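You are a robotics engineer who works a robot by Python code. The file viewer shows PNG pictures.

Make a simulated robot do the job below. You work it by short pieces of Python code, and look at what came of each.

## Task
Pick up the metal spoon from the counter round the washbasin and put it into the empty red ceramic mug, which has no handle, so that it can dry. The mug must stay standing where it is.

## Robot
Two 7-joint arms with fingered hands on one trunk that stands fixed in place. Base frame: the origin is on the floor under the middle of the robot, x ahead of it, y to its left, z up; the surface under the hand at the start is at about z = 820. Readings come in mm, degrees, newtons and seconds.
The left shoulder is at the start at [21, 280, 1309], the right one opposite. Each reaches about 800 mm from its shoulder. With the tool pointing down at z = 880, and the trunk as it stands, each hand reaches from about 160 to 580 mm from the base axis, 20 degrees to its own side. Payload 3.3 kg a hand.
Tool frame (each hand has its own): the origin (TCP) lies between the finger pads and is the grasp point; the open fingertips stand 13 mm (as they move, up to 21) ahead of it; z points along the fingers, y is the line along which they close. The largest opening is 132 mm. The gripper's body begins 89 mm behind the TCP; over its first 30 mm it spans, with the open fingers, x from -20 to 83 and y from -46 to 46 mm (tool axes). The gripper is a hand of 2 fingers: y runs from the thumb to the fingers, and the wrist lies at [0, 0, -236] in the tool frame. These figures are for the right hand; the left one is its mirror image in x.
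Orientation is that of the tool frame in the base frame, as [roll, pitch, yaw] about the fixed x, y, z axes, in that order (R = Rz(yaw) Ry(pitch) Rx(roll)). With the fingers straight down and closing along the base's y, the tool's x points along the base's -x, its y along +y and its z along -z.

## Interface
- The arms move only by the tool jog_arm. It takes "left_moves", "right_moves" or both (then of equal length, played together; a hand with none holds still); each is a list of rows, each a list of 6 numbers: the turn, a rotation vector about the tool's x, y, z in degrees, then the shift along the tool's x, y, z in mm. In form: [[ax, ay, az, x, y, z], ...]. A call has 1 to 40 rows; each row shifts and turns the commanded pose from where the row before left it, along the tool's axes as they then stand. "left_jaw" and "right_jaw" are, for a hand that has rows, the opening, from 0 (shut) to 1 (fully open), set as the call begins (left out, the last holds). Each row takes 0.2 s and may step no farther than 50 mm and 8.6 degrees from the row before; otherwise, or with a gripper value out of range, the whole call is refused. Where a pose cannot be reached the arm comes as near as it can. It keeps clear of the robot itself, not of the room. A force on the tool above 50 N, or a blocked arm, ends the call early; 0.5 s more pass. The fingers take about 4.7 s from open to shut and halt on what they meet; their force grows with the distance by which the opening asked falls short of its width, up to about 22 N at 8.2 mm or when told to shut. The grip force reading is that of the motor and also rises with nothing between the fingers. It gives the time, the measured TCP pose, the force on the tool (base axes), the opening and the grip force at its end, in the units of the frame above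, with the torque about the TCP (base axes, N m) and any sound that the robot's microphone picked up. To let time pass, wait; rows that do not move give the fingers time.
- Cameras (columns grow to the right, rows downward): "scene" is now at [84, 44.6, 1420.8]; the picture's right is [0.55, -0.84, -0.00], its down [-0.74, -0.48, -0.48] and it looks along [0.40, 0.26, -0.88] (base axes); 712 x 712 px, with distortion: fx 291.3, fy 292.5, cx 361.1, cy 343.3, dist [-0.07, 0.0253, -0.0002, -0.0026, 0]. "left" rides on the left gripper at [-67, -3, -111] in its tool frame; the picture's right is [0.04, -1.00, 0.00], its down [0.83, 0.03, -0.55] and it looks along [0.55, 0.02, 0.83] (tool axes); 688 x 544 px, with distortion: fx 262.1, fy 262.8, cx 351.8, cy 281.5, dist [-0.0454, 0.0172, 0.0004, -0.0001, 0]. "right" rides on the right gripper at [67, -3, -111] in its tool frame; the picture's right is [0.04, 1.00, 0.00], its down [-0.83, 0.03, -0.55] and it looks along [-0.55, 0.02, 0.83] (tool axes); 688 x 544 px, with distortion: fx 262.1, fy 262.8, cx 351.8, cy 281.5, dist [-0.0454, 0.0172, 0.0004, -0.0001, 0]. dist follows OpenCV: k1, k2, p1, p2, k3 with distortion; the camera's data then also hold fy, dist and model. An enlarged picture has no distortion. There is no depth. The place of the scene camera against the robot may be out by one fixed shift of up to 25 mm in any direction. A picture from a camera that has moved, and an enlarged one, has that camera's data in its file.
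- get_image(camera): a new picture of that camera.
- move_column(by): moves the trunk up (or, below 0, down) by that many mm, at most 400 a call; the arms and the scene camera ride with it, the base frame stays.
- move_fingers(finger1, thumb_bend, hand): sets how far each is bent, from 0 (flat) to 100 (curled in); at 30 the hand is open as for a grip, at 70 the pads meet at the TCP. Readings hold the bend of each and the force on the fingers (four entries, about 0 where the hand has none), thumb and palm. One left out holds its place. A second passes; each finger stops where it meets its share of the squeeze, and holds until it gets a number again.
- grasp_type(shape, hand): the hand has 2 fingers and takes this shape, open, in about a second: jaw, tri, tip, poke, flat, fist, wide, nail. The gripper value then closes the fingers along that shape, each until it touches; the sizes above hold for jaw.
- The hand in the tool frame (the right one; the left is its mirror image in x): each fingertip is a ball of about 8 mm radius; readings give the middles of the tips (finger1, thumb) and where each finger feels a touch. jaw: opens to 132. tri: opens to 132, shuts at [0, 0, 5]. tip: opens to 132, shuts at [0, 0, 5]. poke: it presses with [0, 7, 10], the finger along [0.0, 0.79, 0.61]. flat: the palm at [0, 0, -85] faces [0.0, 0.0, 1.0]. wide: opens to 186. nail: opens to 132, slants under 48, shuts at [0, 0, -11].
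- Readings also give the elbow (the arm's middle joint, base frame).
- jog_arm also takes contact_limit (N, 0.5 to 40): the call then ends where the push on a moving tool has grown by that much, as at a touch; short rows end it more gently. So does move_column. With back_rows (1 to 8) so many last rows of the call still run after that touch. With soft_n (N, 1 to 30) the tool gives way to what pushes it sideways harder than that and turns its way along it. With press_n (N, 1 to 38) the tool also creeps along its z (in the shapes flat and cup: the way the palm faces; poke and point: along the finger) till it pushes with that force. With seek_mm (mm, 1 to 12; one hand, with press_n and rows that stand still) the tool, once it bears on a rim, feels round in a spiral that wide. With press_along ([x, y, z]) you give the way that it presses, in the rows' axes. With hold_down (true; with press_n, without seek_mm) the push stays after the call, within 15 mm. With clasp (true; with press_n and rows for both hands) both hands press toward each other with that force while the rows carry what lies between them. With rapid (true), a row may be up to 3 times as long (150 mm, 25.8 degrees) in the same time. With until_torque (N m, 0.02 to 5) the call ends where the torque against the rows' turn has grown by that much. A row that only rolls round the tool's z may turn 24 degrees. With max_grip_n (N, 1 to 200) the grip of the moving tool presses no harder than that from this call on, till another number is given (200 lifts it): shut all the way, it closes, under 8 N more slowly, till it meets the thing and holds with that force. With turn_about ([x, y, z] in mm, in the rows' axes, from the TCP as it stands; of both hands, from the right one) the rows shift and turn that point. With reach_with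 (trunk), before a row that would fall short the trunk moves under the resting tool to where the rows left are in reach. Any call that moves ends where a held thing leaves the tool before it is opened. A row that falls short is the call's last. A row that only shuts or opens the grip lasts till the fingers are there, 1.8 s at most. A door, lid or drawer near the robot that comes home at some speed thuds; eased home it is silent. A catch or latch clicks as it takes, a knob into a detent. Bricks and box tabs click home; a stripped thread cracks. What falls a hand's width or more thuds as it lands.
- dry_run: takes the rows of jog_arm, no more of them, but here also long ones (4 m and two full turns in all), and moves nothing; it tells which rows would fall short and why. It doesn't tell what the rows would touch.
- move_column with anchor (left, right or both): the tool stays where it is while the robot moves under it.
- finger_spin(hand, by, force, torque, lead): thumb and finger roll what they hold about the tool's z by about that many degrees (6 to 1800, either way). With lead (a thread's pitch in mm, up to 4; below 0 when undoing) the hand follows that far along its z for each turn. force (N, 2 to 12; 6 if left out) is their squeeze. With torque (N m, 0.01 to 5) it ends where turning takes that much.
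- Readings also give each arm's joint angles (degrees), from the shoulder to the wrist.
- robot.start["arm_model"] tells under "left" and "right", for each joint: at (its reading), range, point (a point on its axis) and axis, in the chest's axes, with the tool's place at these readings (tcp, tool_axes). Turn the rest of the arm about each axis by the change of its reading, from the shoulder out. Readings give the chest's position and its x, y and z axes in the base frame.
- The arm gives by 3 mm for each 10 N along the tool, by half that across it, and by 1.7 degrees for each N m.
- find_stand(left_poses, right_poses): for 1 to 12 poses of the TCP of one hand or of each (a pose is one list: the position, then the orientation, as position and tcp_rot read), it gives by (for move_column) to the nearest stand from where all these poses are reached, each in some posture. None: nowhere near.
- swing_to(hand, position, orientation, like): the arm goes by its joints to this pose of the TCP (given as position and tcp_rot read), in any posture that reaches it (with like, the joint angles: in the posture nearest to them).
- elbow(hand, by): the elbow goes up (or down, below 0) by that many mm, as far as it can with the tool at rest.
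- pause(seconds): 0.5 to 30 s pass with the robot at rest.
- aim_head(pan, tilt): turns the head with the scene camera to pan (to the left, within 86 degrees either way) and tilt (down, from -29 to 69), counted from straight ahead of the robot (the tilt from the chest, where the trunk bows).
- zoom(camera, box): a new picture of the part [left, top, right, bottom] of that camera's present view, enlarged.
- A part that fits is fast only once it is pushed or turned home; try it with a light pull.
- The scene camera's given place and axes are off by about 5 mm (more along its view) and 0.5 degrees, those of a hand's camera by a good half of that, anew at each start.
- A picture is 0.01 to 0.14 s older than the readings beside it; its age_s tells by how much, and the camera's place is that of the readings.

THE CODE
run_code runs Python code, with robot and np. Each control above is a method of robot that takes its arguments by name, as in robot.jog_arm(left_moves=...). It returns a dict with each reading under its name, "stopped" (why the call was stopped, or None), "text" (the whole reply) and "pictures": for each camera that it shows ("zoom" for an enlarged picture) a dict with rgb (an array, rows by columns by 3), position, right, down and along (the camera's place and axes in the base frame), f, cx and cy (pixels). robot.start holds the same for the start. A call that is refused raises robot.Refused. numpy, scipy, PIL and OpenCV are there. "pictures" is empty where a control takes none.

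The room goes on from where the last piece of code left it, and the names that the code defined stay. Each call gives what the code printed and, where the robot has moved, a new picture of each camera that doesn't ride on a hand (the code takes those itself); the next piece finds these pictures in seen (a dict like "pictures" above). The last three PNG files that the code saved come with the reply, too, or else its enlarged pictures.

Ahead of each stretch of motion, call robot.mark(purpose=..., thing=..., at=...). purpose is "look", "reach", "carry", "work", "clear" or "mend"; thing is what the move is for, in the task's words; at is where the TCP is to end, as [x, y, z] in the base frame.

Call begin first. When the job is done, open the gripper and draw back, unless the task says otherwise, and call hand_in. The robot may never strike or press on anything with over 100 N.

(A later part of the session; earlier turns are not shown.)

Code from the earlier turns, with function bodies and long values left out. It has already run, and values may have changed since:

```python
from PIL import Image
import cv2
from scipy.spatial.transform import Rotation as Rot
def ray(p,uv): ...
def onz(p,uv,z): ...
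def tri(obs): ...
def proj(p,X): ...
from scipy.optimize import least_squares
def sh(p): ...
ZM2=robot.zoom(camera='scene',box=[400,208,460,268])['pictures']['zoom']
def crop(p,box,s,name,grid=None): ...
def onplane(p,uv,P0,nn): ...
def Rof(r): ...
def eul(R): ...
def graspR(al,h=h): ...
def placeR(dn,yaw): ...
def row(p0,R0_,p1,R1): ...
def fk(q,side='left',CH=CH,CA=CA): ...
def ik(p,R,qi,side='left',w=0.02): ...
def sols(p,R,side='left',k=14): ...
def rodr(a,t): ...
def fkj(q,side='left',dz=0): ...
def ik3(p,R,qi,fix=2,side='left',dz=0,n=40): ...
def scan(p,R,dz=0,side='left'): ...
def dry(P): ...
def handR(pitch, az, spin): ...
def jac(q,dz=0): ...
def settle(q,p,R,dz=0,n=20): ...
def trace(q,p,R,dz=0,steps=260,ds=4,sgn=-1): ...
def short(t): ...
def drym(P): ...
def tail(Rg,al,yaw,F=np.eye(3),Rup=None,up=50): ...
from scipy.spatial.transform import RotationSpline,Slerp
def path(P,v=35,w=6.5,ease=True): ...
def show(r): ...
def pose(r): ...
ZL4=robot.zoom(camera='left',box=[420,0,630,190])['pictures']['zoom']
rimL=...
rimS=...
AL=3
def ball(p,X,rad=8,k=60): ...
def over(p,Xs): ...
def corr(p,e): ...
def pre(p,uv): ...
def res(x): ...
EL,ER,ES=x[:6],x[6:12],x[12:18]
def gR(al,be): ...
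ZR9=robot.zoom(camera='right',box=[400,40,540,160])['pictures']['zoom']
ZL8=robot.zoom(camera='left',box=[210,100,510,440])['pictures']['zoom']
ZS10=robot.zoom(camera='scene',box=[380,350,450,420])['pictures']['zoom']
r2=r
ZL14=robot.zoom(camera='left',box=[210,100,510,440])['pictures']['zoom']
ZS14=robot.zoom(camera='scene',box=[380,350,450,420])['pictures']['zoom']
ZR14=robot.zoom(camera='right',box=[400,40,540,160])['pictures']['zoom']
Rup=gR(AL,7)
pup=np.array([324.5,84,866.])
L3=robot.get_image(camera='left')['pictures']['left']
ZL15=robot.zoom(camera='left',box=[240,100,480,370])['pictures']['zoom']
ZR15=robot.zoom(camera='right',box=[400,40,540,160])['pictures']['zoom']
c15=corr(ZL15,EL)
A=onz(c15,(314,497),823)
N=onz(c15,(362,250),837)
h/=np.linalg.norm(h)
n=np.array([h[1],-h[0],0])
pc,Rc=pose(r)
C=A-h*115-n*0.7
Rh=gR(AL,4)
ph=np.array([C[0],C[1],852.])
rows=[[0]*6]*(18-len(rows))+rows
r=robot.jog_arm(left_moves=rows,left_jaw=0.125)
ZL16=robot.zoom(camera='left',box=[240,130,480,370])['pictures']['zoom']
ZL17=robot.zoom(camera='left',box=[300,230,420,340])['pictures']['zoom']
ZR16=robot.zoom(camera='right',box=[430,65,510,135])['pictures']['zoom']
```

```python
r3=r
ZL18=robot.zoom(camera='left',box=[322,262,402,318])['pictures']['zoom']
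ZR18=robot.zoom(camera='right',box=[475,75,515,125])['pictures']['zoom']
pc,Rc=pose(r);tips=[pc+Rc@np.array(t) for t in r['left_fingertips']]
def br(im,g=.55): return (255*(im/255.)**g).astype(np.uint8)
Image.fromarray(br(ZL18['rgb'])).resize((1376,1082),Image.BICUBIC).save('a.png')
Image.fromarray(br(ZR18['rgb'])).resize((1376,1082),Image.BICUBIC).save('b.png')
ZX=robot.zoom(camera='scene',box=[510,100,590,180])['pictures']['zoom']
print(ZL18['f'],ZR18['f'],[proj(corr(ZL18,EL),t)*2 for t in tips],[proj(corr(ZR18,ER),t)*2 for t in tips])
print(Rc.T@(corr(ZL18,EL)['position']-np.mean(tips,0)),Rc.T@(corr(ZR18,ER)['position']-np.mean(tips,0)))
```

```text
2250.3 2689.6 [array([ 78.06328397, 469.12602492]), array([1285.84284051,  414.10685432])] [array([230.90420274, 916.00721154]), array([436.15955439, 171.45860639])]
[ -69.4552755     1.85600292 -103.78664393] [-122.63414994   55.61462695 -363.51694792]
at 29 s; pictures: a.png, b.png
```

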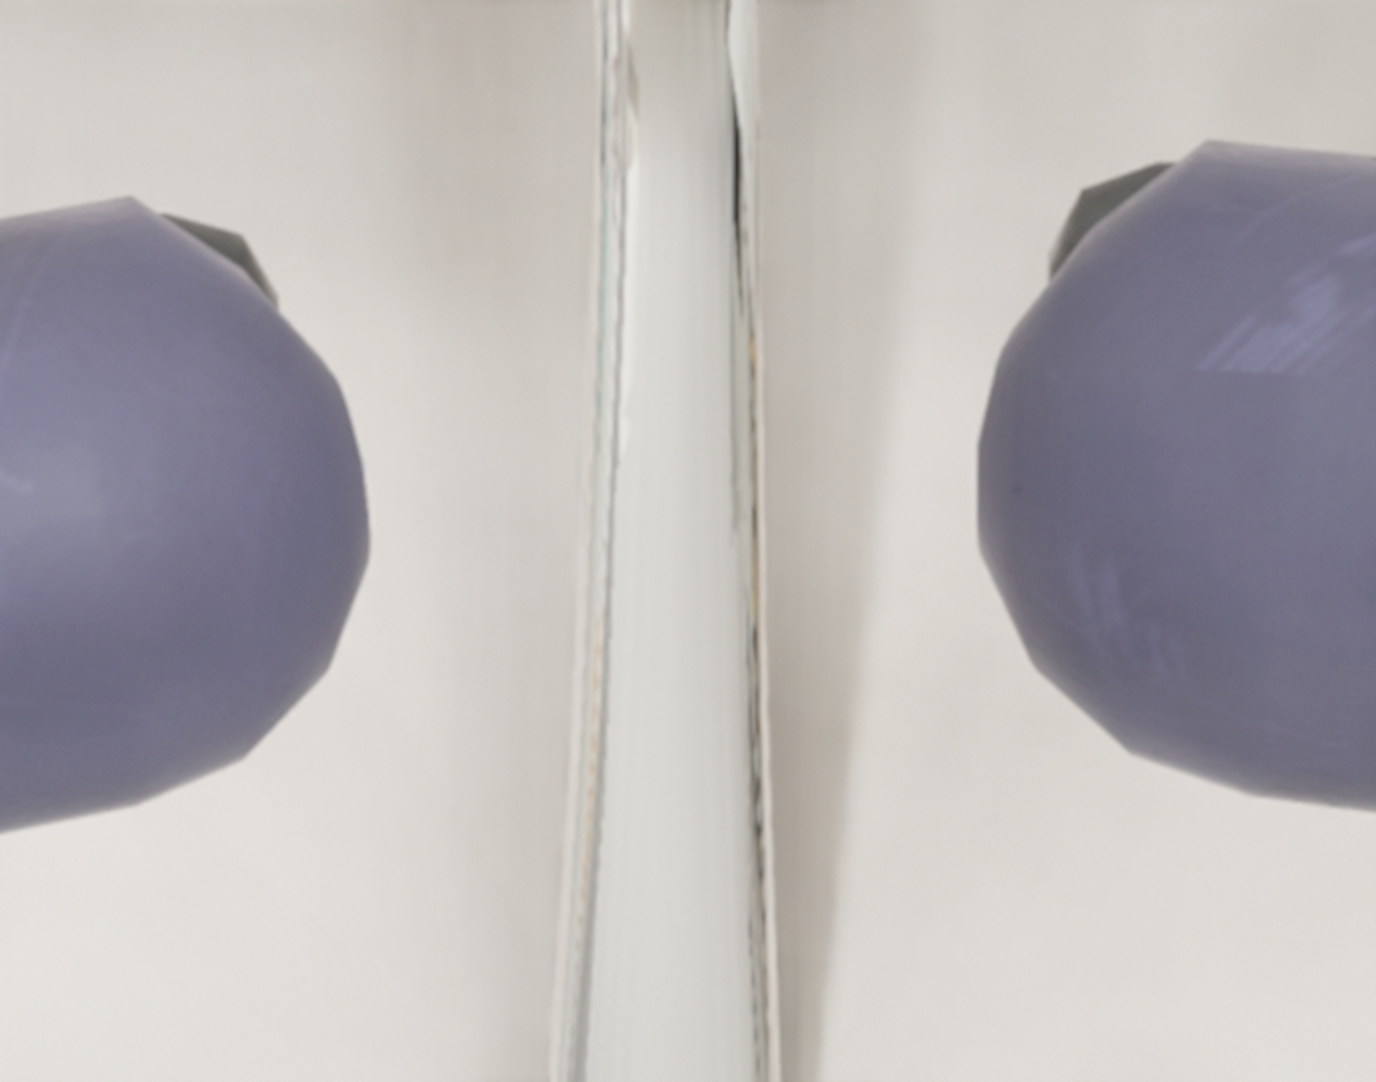

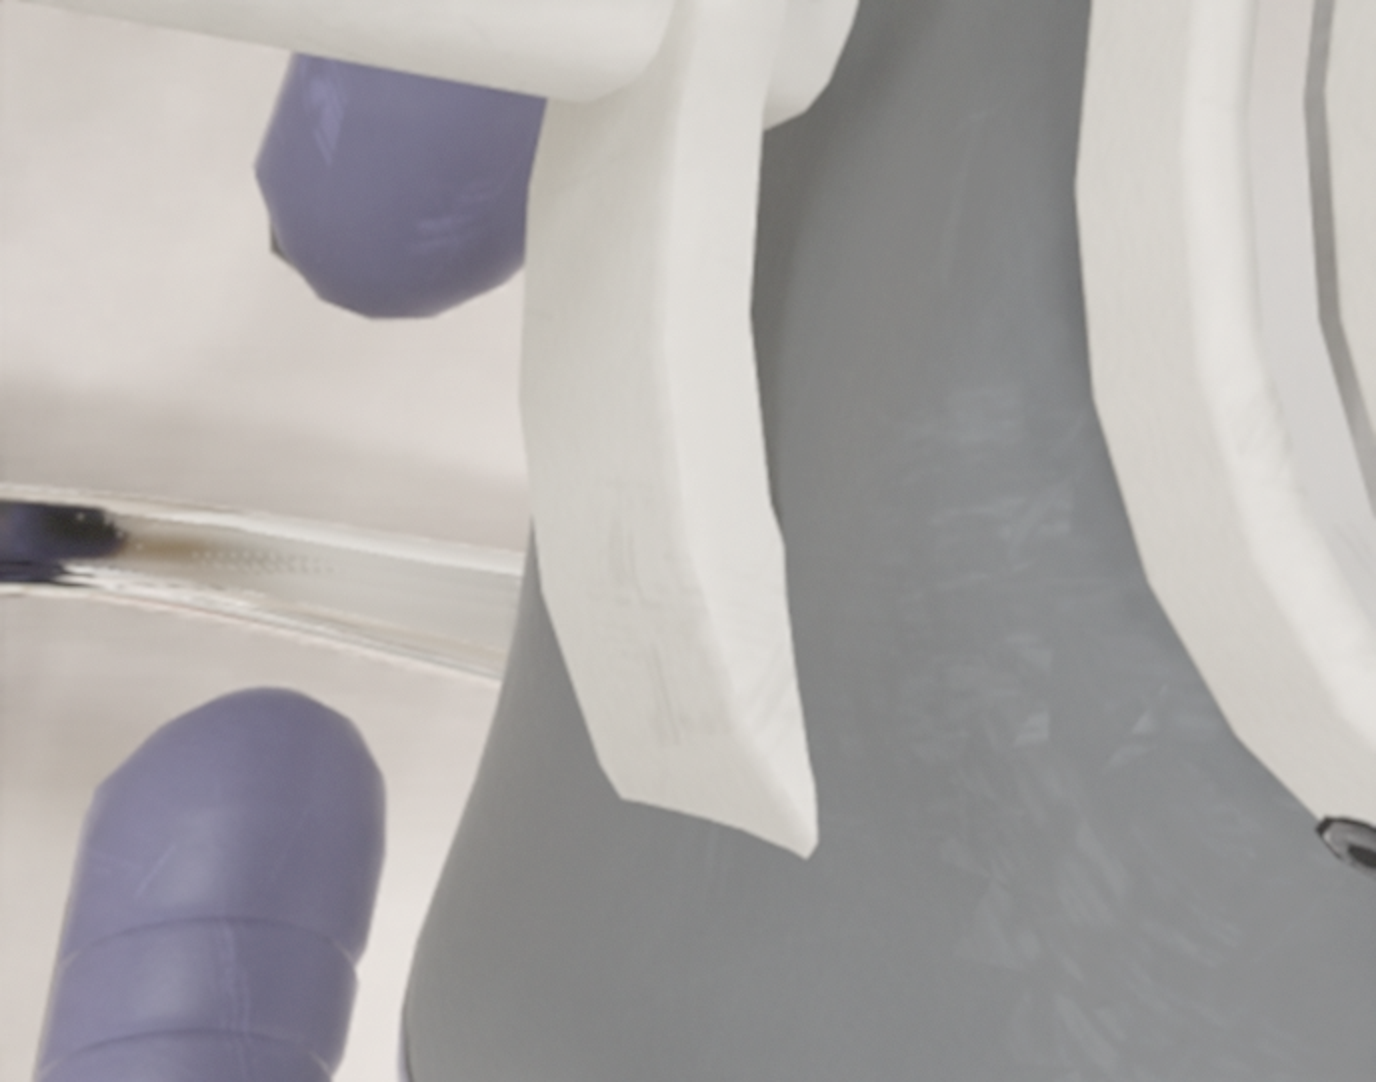

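```python
# spoon profile (s from handle end, height) as lying; bowl rolls on the counter about s=153
prof={'end':(0,823.6),'neck':(128.2,837.6),'tip':(177.2,836.4)}
cl=np.array([(85.6,836.5),(100.4,839.5),(111,840.6),(119.2,839.4),(127.5,837.6)])
def fitpose(p,obs,dz):
    def P(x,s,z):
        cx,cy,yaw,pit=x;hh=np.array([np.sin(yaw),np.cos(yaw),0]);a=153-s;b=z-845
        return np.array([cx,cy,845+dz])+hh*(a*np.cos(pit)-b*np.sin(pit))+np.array([0,0,1])*(a*np.sin(pit)+b*np.cos(pit))
    f=least_squares(lambda x:np.concatenate([proj(p,P(x,*prof[k]))-obs[k] for k in obs]),[322,45,0,0]);return f,P
pp,RR=pose(r2);mid=pp+RR@np.array([0,0,5.2])
for dz in (-6,-3,0,3):
    f,P=fitpose(corr(ZL14,EL),{'end':(302,476),'neck':(349,228),'tip':(372,39)},dz)
    Q=np.array([P(f.x,*c) for c in cl]);zz=np.interp(mid[1],Q[::-1,1],Q[::-1,2])
    print(dz,np.degrees(f.x[2:]).round(1),f.fun.round(1),'neck',round(zz,1),'above tips',round(zz-mid[2],1))
for dz in (-6,-3,0,3):
    for p,o in ((ZL15,{'end':(314,497),'neck':(362,248),'tip':(388,50)}),):
        f,P=fitpose(corr(p,EL),o,dz);print(dz,np.degrees(f.x[2:]).round(1),f.fun.round(1))
c16=corr(ZL16,EL)
print(tri([(c16,(346,522)),(c15,(314,497))]),tri([(c16,(341,218)),(c15,(362,248)),(corr(ZR16,ER),(222,262))]))
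for uv,z in [((346,522),823),((341,218),837),((343,240),838),((345,260),839),((346,280),839.5),((346,300),839)]:
    X=onz(c16,uv,z);print(X.round(1),round((A-X)@h,1),round((X-A)@n,1))
for uv in [(222,262),(260,266),(300,269),(340,274)]:
    X=onz(corr(ZR16,ER),uv,839);print('R',X.round(1),round((A-X)@h,1),round((X-A)@n,1))
```

```text
-6 [ 4.2 10.9] [ 1.6  0.4 -3.4 -4.2  2.   2.6] neck 842.2 above tips 7.7
-3 [4.1 9.9] [ 1.6  0.3 -3.7 -1.7  2.2  1. ] neck 844.6 above tips 10.0
0 [4.  8.8] [ 1.7  0.2 -4.1  0.9  2.5 -0.6] neck 846.9 above tips 12.4
3 [4.  7.7] [ 1.8 -0.  -4.5  3.6  2.7 -2.2] neck 849.2 above tips 14.7
-6 [2.9 2.5] [ 1.8  0.6 -4.  -3.4  2.4  2.1]
-3 [2.9 1.6] [ 1.9  0.4 -4.3 -1.5  2.5  0.9]
0 [2.9 0.6] [ 2.   0.2 -4.6  0.5  2.7 -0.3]
3 [ 2.9 -0.3] [ 2.1 -0.1 -5.   2.6  2.9 -1.5]
(array([328.2, 150.2, 862.7]), [0.7, 0.7]) (array([322.3,  64.3, 851.1]), [0.5, 0.6, 0.3])
[334.7 201.9 823. ] -1.0 3.6
[324.   70.6 837. ] 130.7 2.0
[324.   75.8 838. ] 125.6 1.6
[323.9  80.6 839. ] 120.8 1.1
[324.   85.8 839.5] 115.6 1.0
[324.6  91.8 839. ] 109.5 1.1
R [321.6  68.4 839. ] 133.1 -0.3
R [321.8  74.7 839. ] 126.8 -0.5
R [321.9  81.3 839. ] 120.1 -0.8
R [322.3  88.1 839. ] 113.4 -0.9
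at 29 s; pictures: none, as the robot has not moved
```

```python
pc,Rc=pose(r3)
Rg=gR(AL,1);G=pc+np.array([-0.8,-4.2,-22.4])
rows,_=path([(pc,Rc),(G,Rg)],v=9,w=3)
t=dry([(pc,Rc),(G,Rg)]+tail(Rg,AL,0,Rup=gR(AL,11),up=50)[2:]);print(t);assert t.startswith('every')
robot.mark(purpose='mend',thing='metal spoon',at=[float(x) for x in G])
r=robot.jog_arm(left_moves=rows);show(r)
pc,Rc=pose(r);tips=[pc+Rc@np.array(t) for t in r['left_fingertips']];print(tips)
ZL19=robot.zoom(camera='left',box=[240,130,480,370])['pictures']['zoom']
ZL20=robot.zoom(camera='left',box=[300,230,420,340])['pictures']['zoom']
Image.fromarray(np.hstack([ZL19['rgb'],ZL20['rgb']])).save('a.png')
```

```text
every row is in reach
None {'position': [324.0, 82.6, 830.9], 'tcp_rot': [178.8, -2.9, 86.3], 'ft_force': [0.4, -0.6, 0.3], 'wrist_torque': [0.02, -0.03, 0.03], 'gripper_width': 16.8, 'finger_force': 0.0, 'shape': 'nail', 'bend': [71.0, 55.0], 'finger forces': [0.0, 0.0, 0.1, 0.1, 0.0, 0.0], 'fingertips': [[0.5, 16.2, -11.2], [0.0, -17.3, -11.2]], 'joint angles': [20.0, -2.2, -56.2, 86.7, 47.8, -106.4, 4.2], 'elbow': [136.9, 244.7, 1042.2]} [6.5, -0.0, 1308.7] 30.4
  > left joints allow a turn about the tool's z of: [170.0, -190.0]
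[array([339.92317983,  81.48579652, 842.44733279]), array([306.47040412,  83.18425646, 841.72136372])]
at 30 s; pictures: scene, a.png
```

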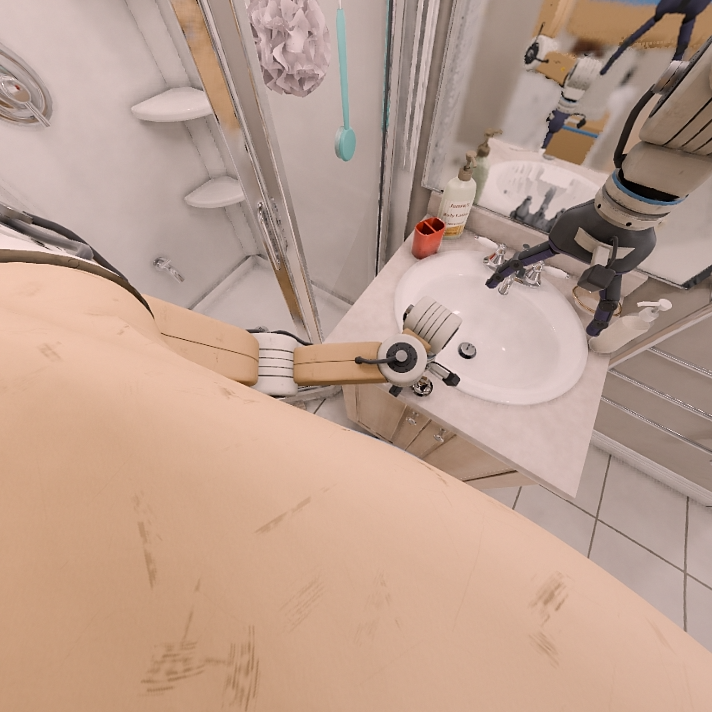

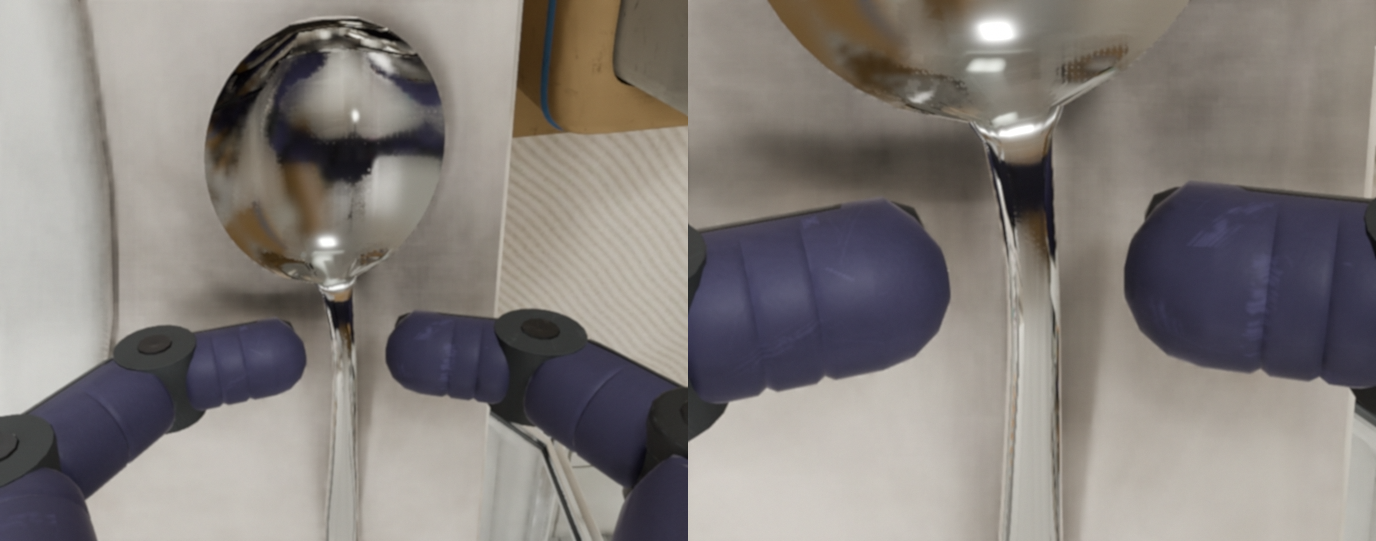

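```python
robot.mark(purpose='mend',thing='metal spoon',at=[324.0,83.0,830.0])
r=robot.jog_arm(left_moves=[[0,0,0,0,0.3,0.9]]+[[0]*6]*7,left_jaw=0,max_grip_n=6);show(r)
ZL21=robot.zoom(camera='left',box=[210,100,510,440])['pictures']['zoom']
ZL22=robot.zoom(camera='left',box=[300,230,420,340])['pictures']['zoom']
Image.fromarray(np.hstack([ZL21['rgb'],br(ZL22['rgb'],.7)])).save('a.png')
```

```text
None {'position': [324.1, 82.4, 830.9], 'tcp_rot': [179.1, -3.2, 86.2], 'ft_force': [0.9, -1.0, 2.8], 'mean force': [0.8, -0.18, 2.23], 'wrist_torque': [-0.02, 0.03, 0.01], 'gripper_width': 1.4, 'finger_force': 5.0, 'shape': 'nail', 'bend': [75.0, 88.0], 'finger forces': [3.9, 0.1, 0.0, 0.0, 3.1, 0.0], 'fingertips': [[-1.2, 7.7, -11.2], [-0.1, -8.9, -12.0]], 'touch': [[-0.2, 1.2, -7.7], [-0.3, -2.9, -6.8]], 'joint angles': [20.3, -2.5, -56.3, 86.1, 47.6, -106.7, 4.4], 'elbow': [133.7, 243.5, 1042.9]} [6.5, -0.1, 1308.8] 33.0
  > left joints allow a turn about the tool's z of: [170.0, -190.0]
at 33 s; pictures: scene, a.png
```

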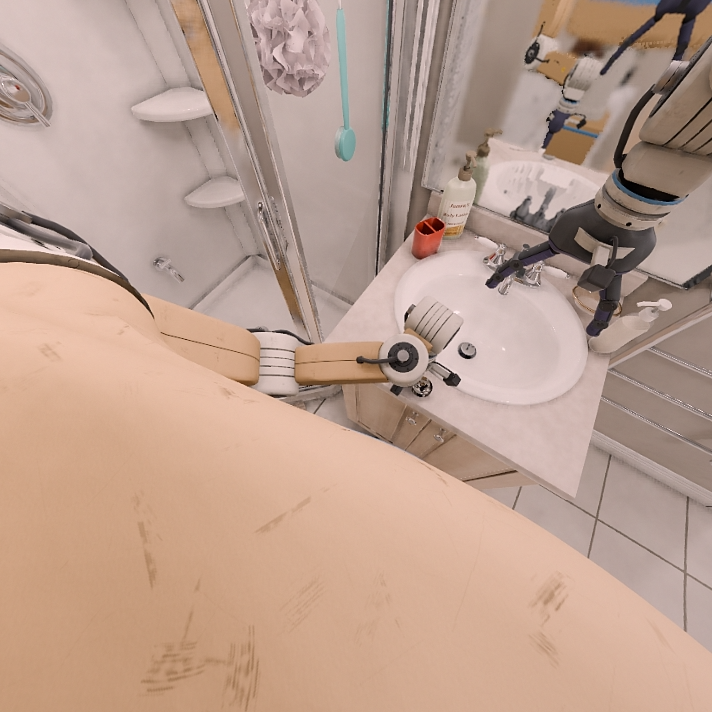

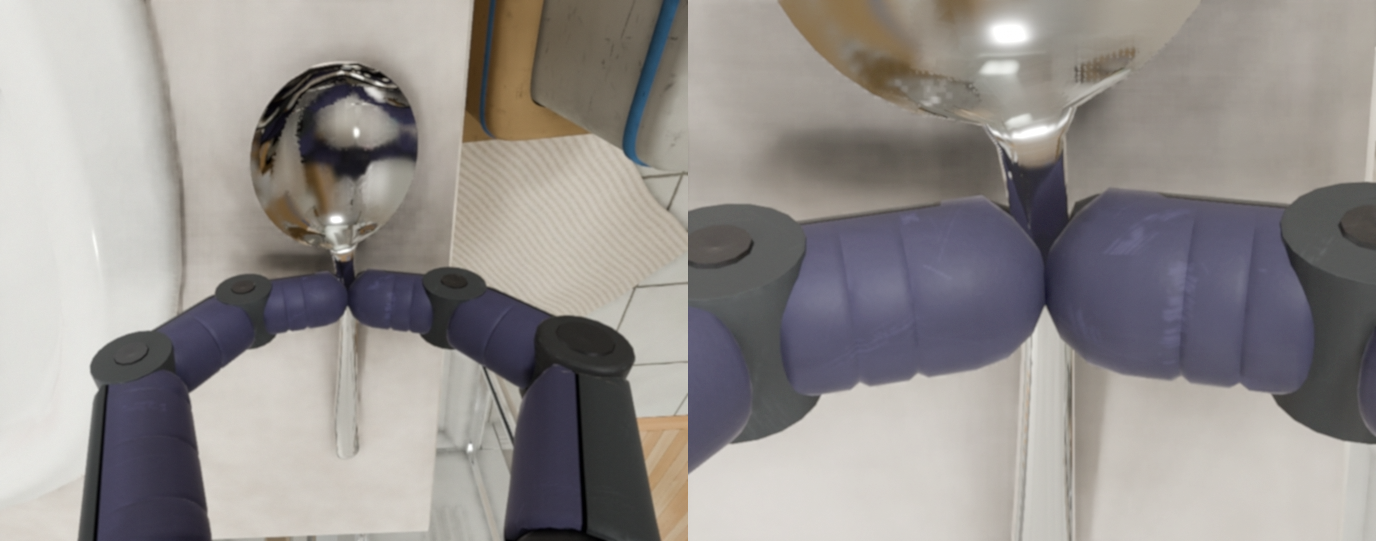

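```python
robot.mark(purpose='mend',thing='metal spoon',at=[324.0,82.5,830.5])
r=robot.jog_arm(left_moves=[[0]*6]*4,left_jaw=0,max_grip_n=12);show(r)
ZL21=robot.zoom(camera='left',box=[210,100,510,440])['pictures']['zoom']
ZL22=robot.zoom(camera='left',box=[300,230,420,340])['pictures']['zoom']
Image.fromarray(np.hstack([ZL21['rgb'],br(ZL22['rgb'],.7)])).save('a.png')
```

```text
None {'position': [324.1, 82.4, 830.9], 'tcp_rot': [179.1, -3.2, 86.2], 'ft_force': [1.2, 0.9, 2.6], 'mean force': [1.06, -0.13, 2.35], 'wrist_torque': [0.02, 0.0, 0.0], 'gripper_width': 1.4, 'finger_force': 4.8, 'shape': 'nail', 'bend': [75.0, 88.0], 'finger forces': [3.8, 0.0, 0.0, 0.0, 3.0, 0.0], 'fingertips': [[-1.2, 7.7, -11.2], [-0.1, -8.9, -12.0]], 'touch': [[-0.1, 1.1, -8.3], [0.9, -3.0, -7.6]], 'joint angles': [20.3, -2.5, -56.3, 86.1, 47.6, -106.7, 4.4], 'elbow': [133.7, 243.5, 1042.9]} [6.5, -0.1, 1308.8] 33.9
  > left joints allow a turn about the tool's z of: [170.0, -190.0]
at 34 s; pictures: scene, a.png
```

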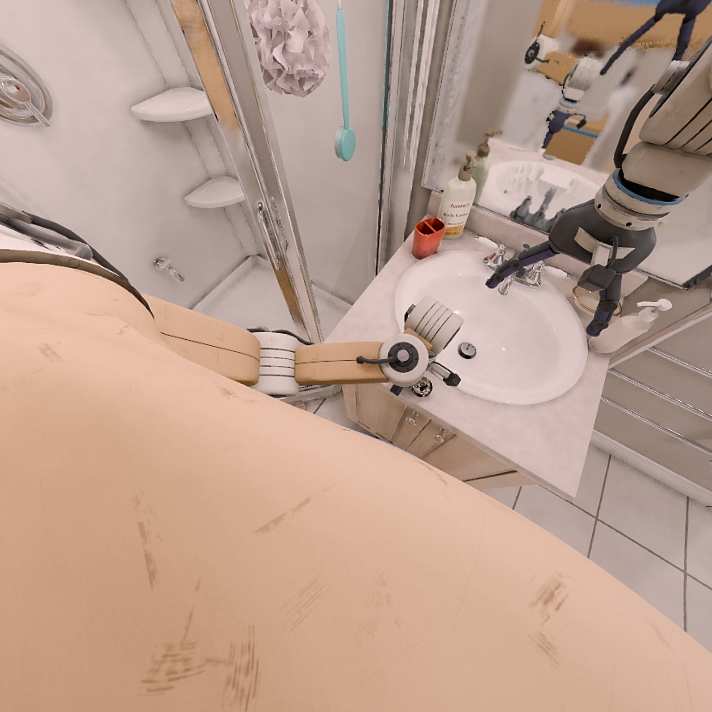

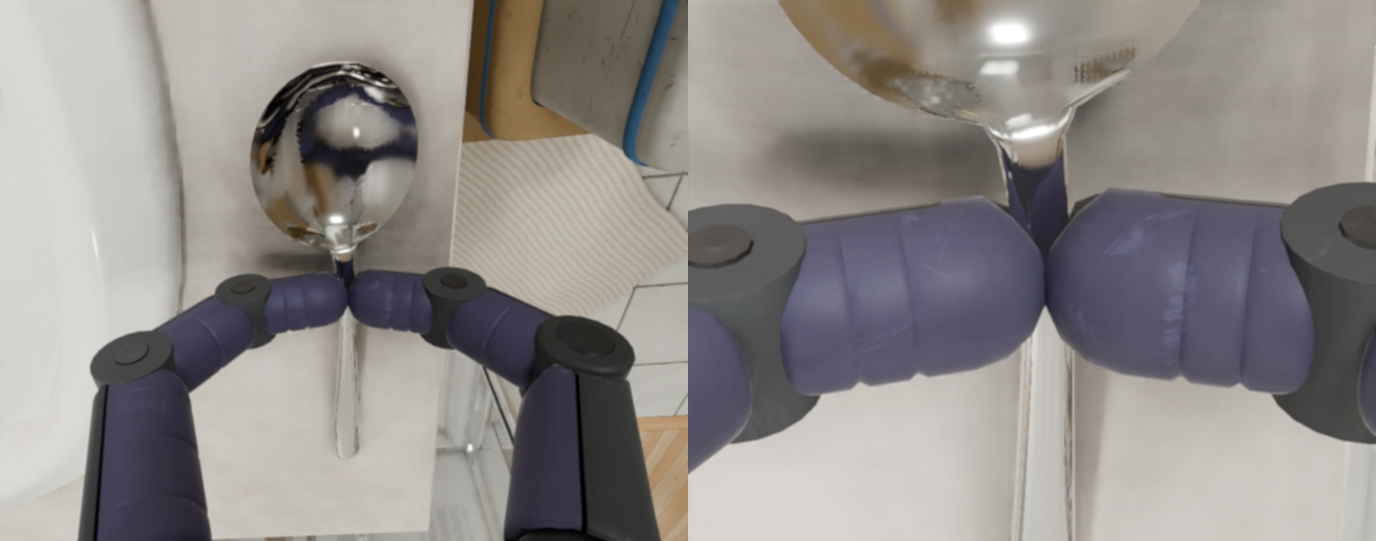

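```python
pc,Rc=pose(r)
rows,_=path([(pc,Rc),(pc+[0,0,20],gR(AL,2))],v=7,w=3)
robot.mark(purpose='carry',thing='metal spoon',at=[float(x) for x in pc+[0,0,20]])
r=robot.jog_arm(left_moves=rows);show(r)
ZL23=robot.zoom(camera='left',box=[210,100,510,440])['pictures']['zoom']
ZL24=robot.zoom(camera='left',box=[300,230,420,340])['pictures']['zoom']
Image.fromarray(np.hstack([ZL23['rgb'],br(ZL24['rgb'],.7)])).save('a.png')
```

```text
None {'position': [324.4, 83.0, 850.7], 'tcp_rot': [177.8, -3.1, 85.7], 'ft_force': [-0.3, 0.8, -0.9], 'wrist_torque': [0.01, 0.02, 0.01], 'gripper_width': 0.6, 'finger_force': 4.9, 'shape': 'nail', 'bend': [75.0, 87.0], 'finger forces': [3.6, 0.0, 0.0, 0.2, 3.5, 0.1], 'fingertips': [[-0.1, 6.5, -11.7], [-0.1, -8.9, -12.0]], 'touch': [[-1.9, 0.9, -5.5], [0.6, -3.6, -6.0]], 'joint angles': [22.2, 0.0, -59.3, 91.4, 47.5, -110.5, 7.2], 'elbow': [145.0, 256.3, 1043.9]} [6.5, -0.0, 1308.7] 35.4
  > left joints allow a turn about the tool's z of: [180.0, -180.0]
at 35 s; pictures: scene, a.png
```

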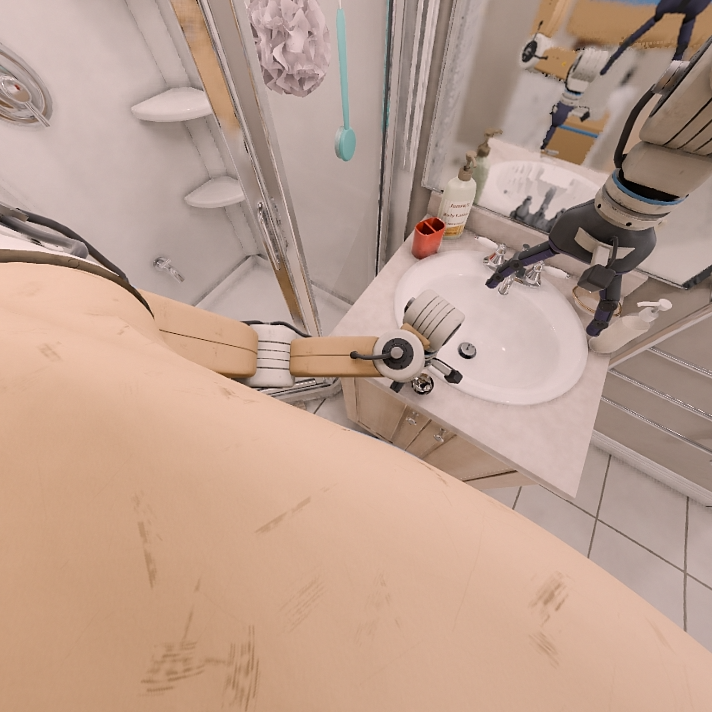

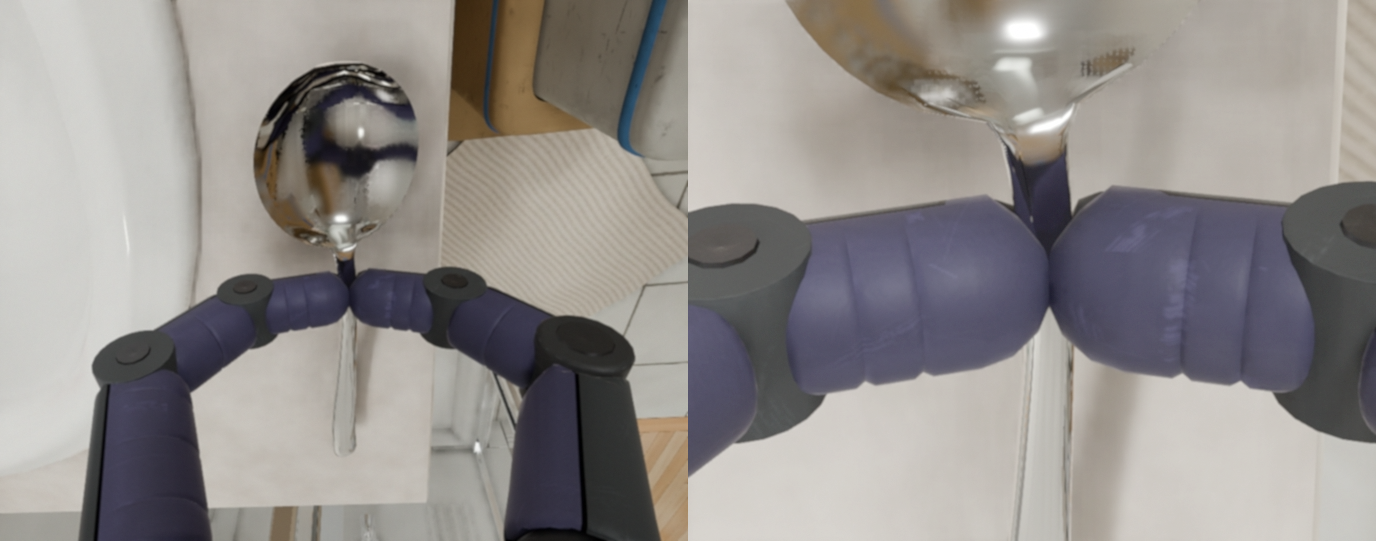

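```python
r4=r;pc,Rc=pose(r)
def inhand(p,uv,pc,Rc,L,g=np.array([0,-1,-5.5])):
    o,d=ray(corr(p,EL),uv);o=Rc.T@(o-pc)-g;d=Rc.T@d;b=o@d;t=-b+np.sqrt(b*b-(o@o-L*L));return o+g+t*d
for L in (115,118,121):print(inhand(ZL23,(344,458),pc,Rc,L))
Et=inhand(ZL23,(344,458),pc,Rc,118);gt=np.array([0,-1,-5.5])
for z in (906,909,912):
    for nm,p,pts_ in (('L',corr(ZL4,EL),rimL),('S',corr(ZM2,ES),rimS)):
        X=np.array([onz(p,b,z)[:2] for b in pts_],np.float32);print(z,nm,[np.round(x,1) for x in cv2.minAreaRect(X)])
inner=[(264,194),(240,243),(224,300),(224,345),(243,380),(285,408),(335,426),(372,422),(410,400),(440,355),(474,297)]
IN=np.array([onz(corr(ZL4,EL),b,909) for b in inner]);print(IN.round());print(cv2.minAreaRect(IN[:,:2].astype(np.float32)))
CC=np.r_[cv2.minAreaRect(IN[:,:2].astype(np.float32))[0],909]
sl=np.degrees(np.arctan2(*(Et-gt)[[2,0]]));print('slope',sl)
def spoonpose(E,lean,yaw):
    R=placeR(sl+lean,yaw);return (np.array(E,float)-R@Et,R)
for yaw in (0,-14,-28):
    fw=np.array([np.cos(np.radians(yaw)),np.sin(np.radians(yaw)),0])
    Pover=spoonpose(CC+[0,0,22]-fw*8,12,yaw);Pin=spoonpose(CC+fw*11+[0,0,-88],15,yaw)
    sp=Slerp([0,1],Rot.from_matrix([Rc,Pover[1]]))
    P=[(pc,Rc),(np.array([365,100,890.]),gR(AL,13)),(np.array([520,190,1010.]),sp(.6).as_matrix()),Pover]
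    rows,Ps=path(P,v=18,w=4)
    print(yaw,len(rows),robot.dry_run(left_moves=rows)['text'].split('\n')[0],short(dry(P+[Pin,(Pin[0]-Pin[1][:,2]*100,Pin[1])])),Pover[0].round(),Pin[0].round(),(Pin[0]-236*Pin[1][:,2]).round())
    if yaw==-14:print(np.array([p+R@Et for p,R in Ps])[::2].round())
```

```text
[113.63977004  -0.82727429  12.13442176]
[116.37791185  -0.83458069  13.99754523]
[119.1013222   -0.84184777  15.85064493]
906 L [array([704.1, 223.2]), array([54.5, 85.6]), np.float64(62.1)]
906 S [array([706.8, 227.9]), array([55. , 83.9]), np.float64(60.7)]
909 L [array([702.6, 225.1]), array([53.6, 84.1]), np.float64(62.1)]
909 S [array([703.2, 226.8]), array([54.7, 83.4]), np.float64(60.7)]
912 L [array([701.1, 227.1]), array([52.6, 82.6]), np.float64(62.1)]
912 S [array([699.6, 225.7]), array([54.4, 82.9]), np.float64(60.7)]
[[709. 250. 909.]
 [701. 254. 909.]
 [690. 257. 909.]
 [682. 256. 909.]
 [675. 252. 909.]
 [669. 243. 909.]
 [665. 232. 909.]
 [666. 225. 909.]
 [670. 217. 909.]
 [678. 212. 909.]
 [689. 206. 909.]]
((683.9459228515625, 235.2110595703125), (48.69538497924805, 33.53672409057617), 64.75838470458984)
slope 9.510804830395161
0 33 left hand would fall short: row 20, 21, 22, 23, 24, 25, 26, 27, 28, 29, 30, 31, 32, 33 (row 20: the arm would meet the robot's body; short by 6.0 mm and 2.0 degrees; another posture of the arm reaches the last pose; with reach_with the robot looks for a place from which the rows are in reach) r2 e robot's body 23.0/7.0 [ 706.  236. 1044.] [730. 236. 933.] [ 516.  236. 1031.]
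-14 32 left hand would fall short: row 20, 21, 22, 23, 24, 25, 26, 27, 28, 29, 30, 31, 32 (row 20: the arm would meet the robot's body; short by 15.0 mm and 4.0 degrees; another posture of the arm reaches the last pose; with reach_with the robot looks for a place from which the rows are in reach) r2 e robot's body 10.0/3.0 [ 705.  231. 1044.] [729. 225. 933.] [ 521.  277. 1031.]
[[333. 200. 843.]
 [345. 204. 856.]
 [369. 214. 879.]
 [391. 226. 893.]
 [407. 238. 903.]
 [416. 248. 910.]
 [424. 254. 915.]
 [433. 258. 918.]
 [443. 260. 921.]
 [459. 260. 924.]
 [482. 260. 925.]
 [512. 257. 927.]
 [545. 254. 928.]
 [581. 250. 930.]
 [618. 245. 931.]
 [656. 240. 931.]
 [676. 237. 931.]]
-28 30 left hand would fall short: row 20, 21, 22, 23, 24, 25, 26, 27, 28, 29, 30 (row 20: the arm would meet the robot's body; short by 17.0 mm and 4.0 degrees; another posture of the arm reaches the last pose; with reach_with the robot looks for a place from which the rows are in reach) r3 e robot's body 188.0/37.0 [ 703.  226. 1044.] [725. 214. 933.] [ 536.  315. 1031.]
at 35 s; pictures: scene
```

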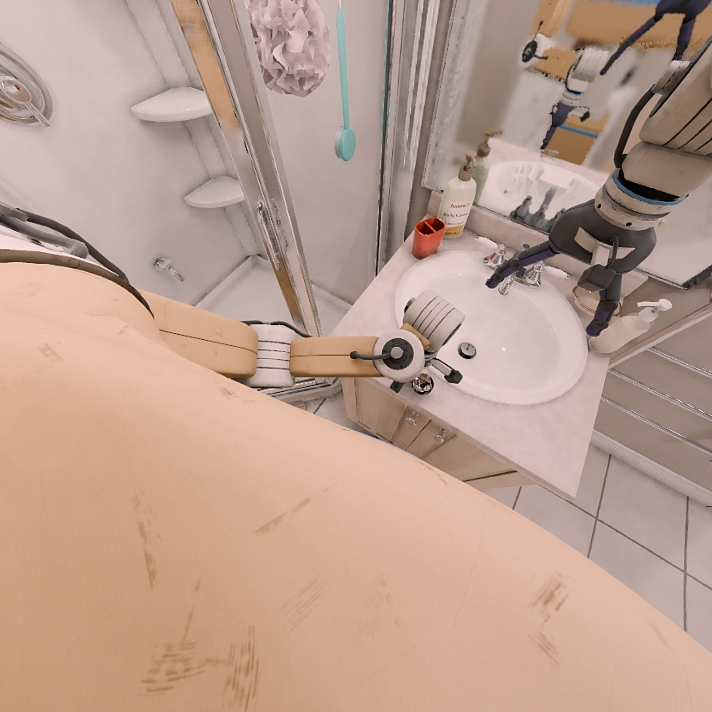

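```python
mf=np.array([np.cos(np.radians(-27)),np.sin(np.radians(-27)),0])
cands={}
for yaw in (0,-12,-24):
    Pover=spoonpose(CC+[0,0,24]-mf*5,12,yaw);Pin=spoonpose(CC-mf*10+[0,0,-88],14,yaw)
    sp=Slerp([0,1],Rot.from_matrix([Rc,Pover[1]]))
    for via,fr in [((540,200,975),.45),((560,220,990),.5),((540,230,985),.5),((580,210,1000),.55),((520,220,960),.4),((590,240,1010),.6)]:
        P=[(pc,Rc),(np.array([372,112,880.]),gR(AL,11)),(np.array(via,float),sp(fr).as_matrix()),Pover]
        rows,Ps=path(P,v=18,w=4)
        extra=[row(*Pover,*Pin),[0,0,0,0,0,-100]]
        E=np.array([p+R@Et for p,R in Ps]);near=E[np.linalg.norm(E[:,:2]-[702,226],axis=1)<75]
        print(yaw,via,fr,len(rows),short(robot.dry_run(left_moves=rows+extra)['text']),'end max y',E[:,1].max().round(),'min z near mug',near[:,2].min().round())
        cands[(yaw,via)]=(rows,Ps,Pover,Pin)
```

```text
0 (540, 200, 975) 0.45 34 r18 e robot's body 17.0/4.0 end max y 287.0 min z near mug 928.0
0 (560, 220, 990) 0.5 35 r19 e robot's body 7.0/2.0 end max y 302.0 min z near mug 930.0
0 (540, 230, 985) 0.5 34 r19 e robot's body 7.0/2.0 end max y 313.0 min z near mug 929.0
0 (580, 210, 1000) 0.55 34 r18 e robot's body 13.0/4.0 end max y 285.0 min z near mug 931.0
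0 (520, 220, 960) 0.4 34 r18 e robot's body 12.0/3.0 end max y 313.0 min z near mug 925.0
0 (590, 240, 1010) 0.6 35 r20 e robot's body 14.0/4.0 end max y 314.0 min z near mug 932.0
-12 (540, 200, 975) 0.45 32 r17 e robot's body 12.0/3.0 end max y 289.0 min z near mug 927.0
-12 (560, 220, 990) 0.5 33 r19 e robot's body 12.0/3.0 end max y 305.0 min z near mug 929.0
-12 (540, 230, 985) 0.5 33 r19 e robot's body 4.0/1.0 end max y 316.0 min z near mug 928.0
-12 (580, 210, 1000) 0.55 33 r18 e robot's body 12.0/3.0 end max y 289.0 min z near mug 930.0
-12 (520, 220, 960) 0.4 33 r18 e robot's body 7.0/2.0 end max y 315.0 min z near mug 925.0
-12 (590, 240, 1010) 0.6 33 r20 e robot's body 13.0/3.0 end max y 317.0 min z near mug 931.0
-24 (540, 200, 975) 0.45 31 r18 e robot's body 8.0/2.0 end max y 291.0 min z near mug 926.0
-24 (560, 220, 990) 0.5 32 r20 e robot's body 13.0/3.0 end max y 308.0 min z near mug 929.0
-24 (540, 230, 985) 0.5 31 r20 e robot's body 15.0/4.0 end max y 319.0 min z near mug 927.0
-24 (580, 210, 1000) 0.55 31 r18 e robot's body 7.0/2.0 end max y 292.0 min z near mug 930.0
-24 (520, 220, 960) 0.4 32 r19 e robot's body 5.0/1.0 end max y 317.0 min z near mug 924.0
-24 (590, 240, 1010) 0.6 32 r21 e robot's body 4.0/1.0 end max y 319.0 min z near mug 931.0
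at 35 s; pictures: scene
```

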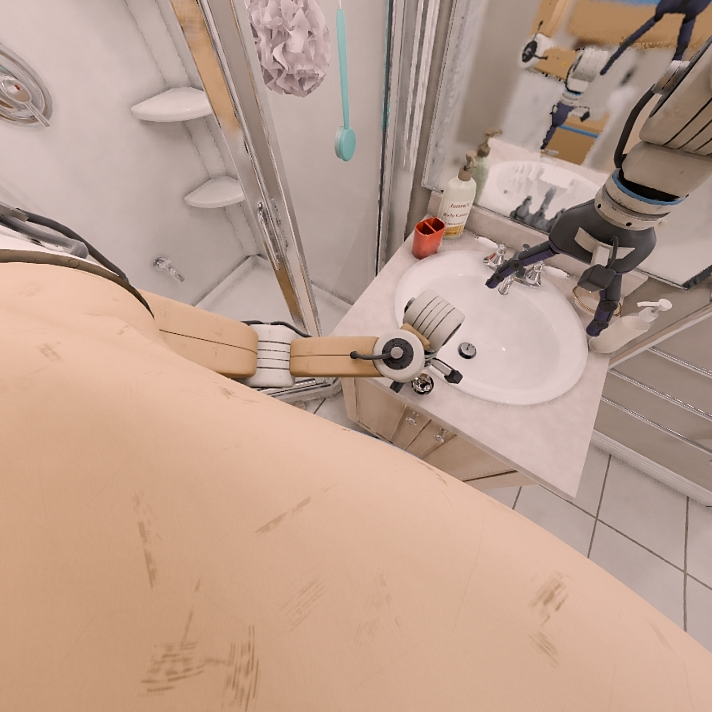

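```python
qc=np.array(r4['left_joint angles'])
def sim(Ps,q):
    out=[];off=fkj(q)[0]-Ps[0][0]
    for p,R in Ps:
        q,e=settle(q,p+off,R);out.append(q)
    return np.array(out)
cands={}
for yaw in (0,-12):
    Pover=spoonpose(CC+[0,0,24]-mf*5,12,yaw);Pin=spoonpose(CC-mf*10+[0,0,-88],14,yaw)
    for b1,via,b2,fr in [(14,(500,170,960),45,.2),(14,(520,180,975),55,.25),(16,(500,170,980),60,.3),(16,(540,190,1000),60,.45),(16,(480,160,950),55,.15),(16,(540,200,1015),50,.65)]:
        Rm=Slerp([0,1],Rot.from_matrix([gR(AL,b2),Pover[1]]))(fr).as_matrix()
        P=[(pc,Rc),(np.array([362,100,875.]),gR(AL,b1)),(np.array(via,float),Rm),Pover]
        rows,Ps=path(P,v=18,w=4)
        extra=[row(*Pover,*Pin),[0,0,0,0,0,-100]]
        E=np.array([p+R@Et for p,R in Ps]);near=E[np.linalg.norm(E[:,:2]-[702,226],axis=1)<75]
        Q=sim(Ps,qc);El=np.array([fkj(q)[2][3] for q in Q])
        print(yaw,via,b2,fr,len(rows),short(robot.dry_run(left_moves=(rows+extra)[:40])['text']),'Ey',E[:,1].max().round(),'Ez',near[:,2].min().round(),'q2',Q[:,1].min().round(),Q[:,1].max().round(),'elb y',El[:,1].max().round(),Q[-1].round())
        cands[(yaw,via)]=(rows,Ps,Pover,Pin)
```

```text
0 (500, 170, 960) 45 0.2 35 OK Ey 295.0 Ez 929.0 q2 -16.0 16.0 elb y 335.0 [ 39. -16.  16.  67.   7. -34.  64.]
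0 (520, 180, 975) 55 0.25 36 OK Ey 296.0 Ez 929.0 q2 -8.0 17.0 elb y 343.0 [ 37.  -8.   2.  67.   7. -35.  80.]
0 (500, 170, 980) 60 0.3 36 OK Ey 281.0 Ez 928.0 q2 -0.0 26.0 elb y 384.0 [ 40.   9. -25.  67.   6. -38. 113.]
0 (540, 190, 1000) 60 0.45 35 OK Ey 280.0 Ez 929.0 q2 -14.0 15.0 elb y 331.0 [ 38. -14.  11.  67.   7. -34.  70.]
0 (480, 160, 950) 55 0.15 38 OK Ey 292.0 Ez 925.0 q2 -0.0 30.0 elb y 402.0 [ 42.  12. -32.  67.   6. -38. 120.]
0 (540, 200, 1015) 50 0.65 35 OK Ey 260.0 Ez 930.0 q2 -38.0 11.0 elb y 311.0 [ 45. -27.  37.  67.   6. -32.  43.]
-12 (500, 170, 960) 45 0.2 34 OK Ey 294.0 Ez 929.0 q2 -20.0 14.0 elb y 328.0 [ 44. -19.  38.  66. -12. -42.  51.]
-12 (520, 180, 975) 55 0.25 35 OK Ey 296.0 Ez 930.0 q2 -12.0 15.0 elb y 333.0 [ 40. -12.  23.  66. -15. -40.  68.]
-12 (500, 170, 980) 60 0.3 35 OK Ey 281.0 Ez 929.0 q2 -0.0 20.0 elb y 357.0 [ 39.   3.  -1.  66. -16. -34.  97.]
-12 (540, 190, 1000) 60 0.45 34 OK Ey 281.0 Ez 930.0 q2 -25.0 13.0 elb y 321.0 [ 45. -20.  39.  66. -12. -42.  50.]
-12 (480, 160, 950) 55 0.15 36 OK Ey 290.0 Ez 925.0 q2 -0.0 28.0 elb y 398.0 [ 41.  13. -18.  66. -15. -31. 116.]
-12 (540, 200, 1015) 50 0.65 34 r16 e robot's body 6.0/2.0 Ey 264.0 Ez 931.0 q2 -52.0 10.0 elb y 309.0 [ 56. -29.  64.  66.  -5. -45.  21.]
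at 35 s; pictures: scene
```

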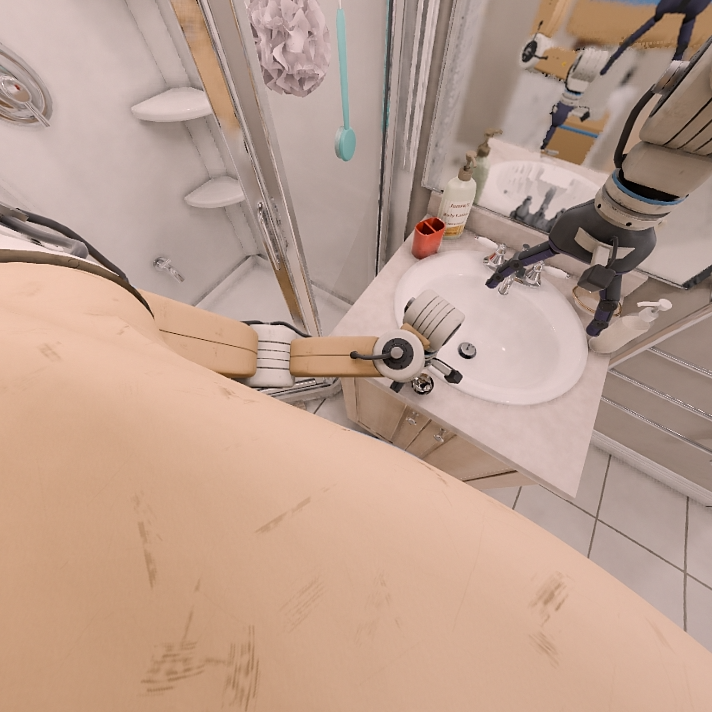

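```python
rows,Ps,Pover,Pin=cands[(-12,(520,180,975))]
robot.mark(purpose='carry',thing='metal spoon',at=[float(x) for x in Pover[0]])
r=robot.jog_arm(left_moves=rows);show(r);print(Pover[0],eul(Pover[1]))
L5=robot.get_image(camera='left')['pictures']['left']
ZL25=robot.zoom(camera='left',box=[280,320,460,470])['pictures']['zoom']
ZS25=robot.zoom(camera='scene',box=[385,135,505,255])['pictures']['zoom']
Image.fromarray(L5['rgb']).save('a.png');Image.fromarray(ZL25['rgb']).save('b.png');Image.fromarray(ZS25['rgb']).save('c.png')
```

```text
None {'position': [705.4, 236.1, 1044.0], 'tcp_rot': [179.8, 68.4, 168.2], 'ft_force': [0.1, -0.5, -0.3], 'wrist_torque': [0.0, 0.03, 0.05], 'gripper_width': 0.1, 'finger_force': 12.5, 'shape': 'nail', 'bend': [76.0, 87.0], 'finger forces': [12.2, 0.1, 0.1, 0.1, 13.6, 0.0], 'fingertips': [[-0.1, 6.5, -11.7], [-0.4, -9.1, -10.6]], 'touch': [[-0.1, 0.3, -6.3], [-0.1, -3.2, -4.7]], 'joint angles': [39.6, -12.3, 23.7, 67.4, -14.4, -40.1, 67.9], 'elbow': [222.3, 232.1, 1103.1]} [6.9, 0.8, 1307.0] 43.4
  > left joints allow a turn about the tool's z of: [360.0, -10.0]
[ 708.66694718  232.13267544 1046.40458174] [-180.           68.48919517  168.        ]
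at 43 s; pictures: scene, a.png, b.png, c.png
```

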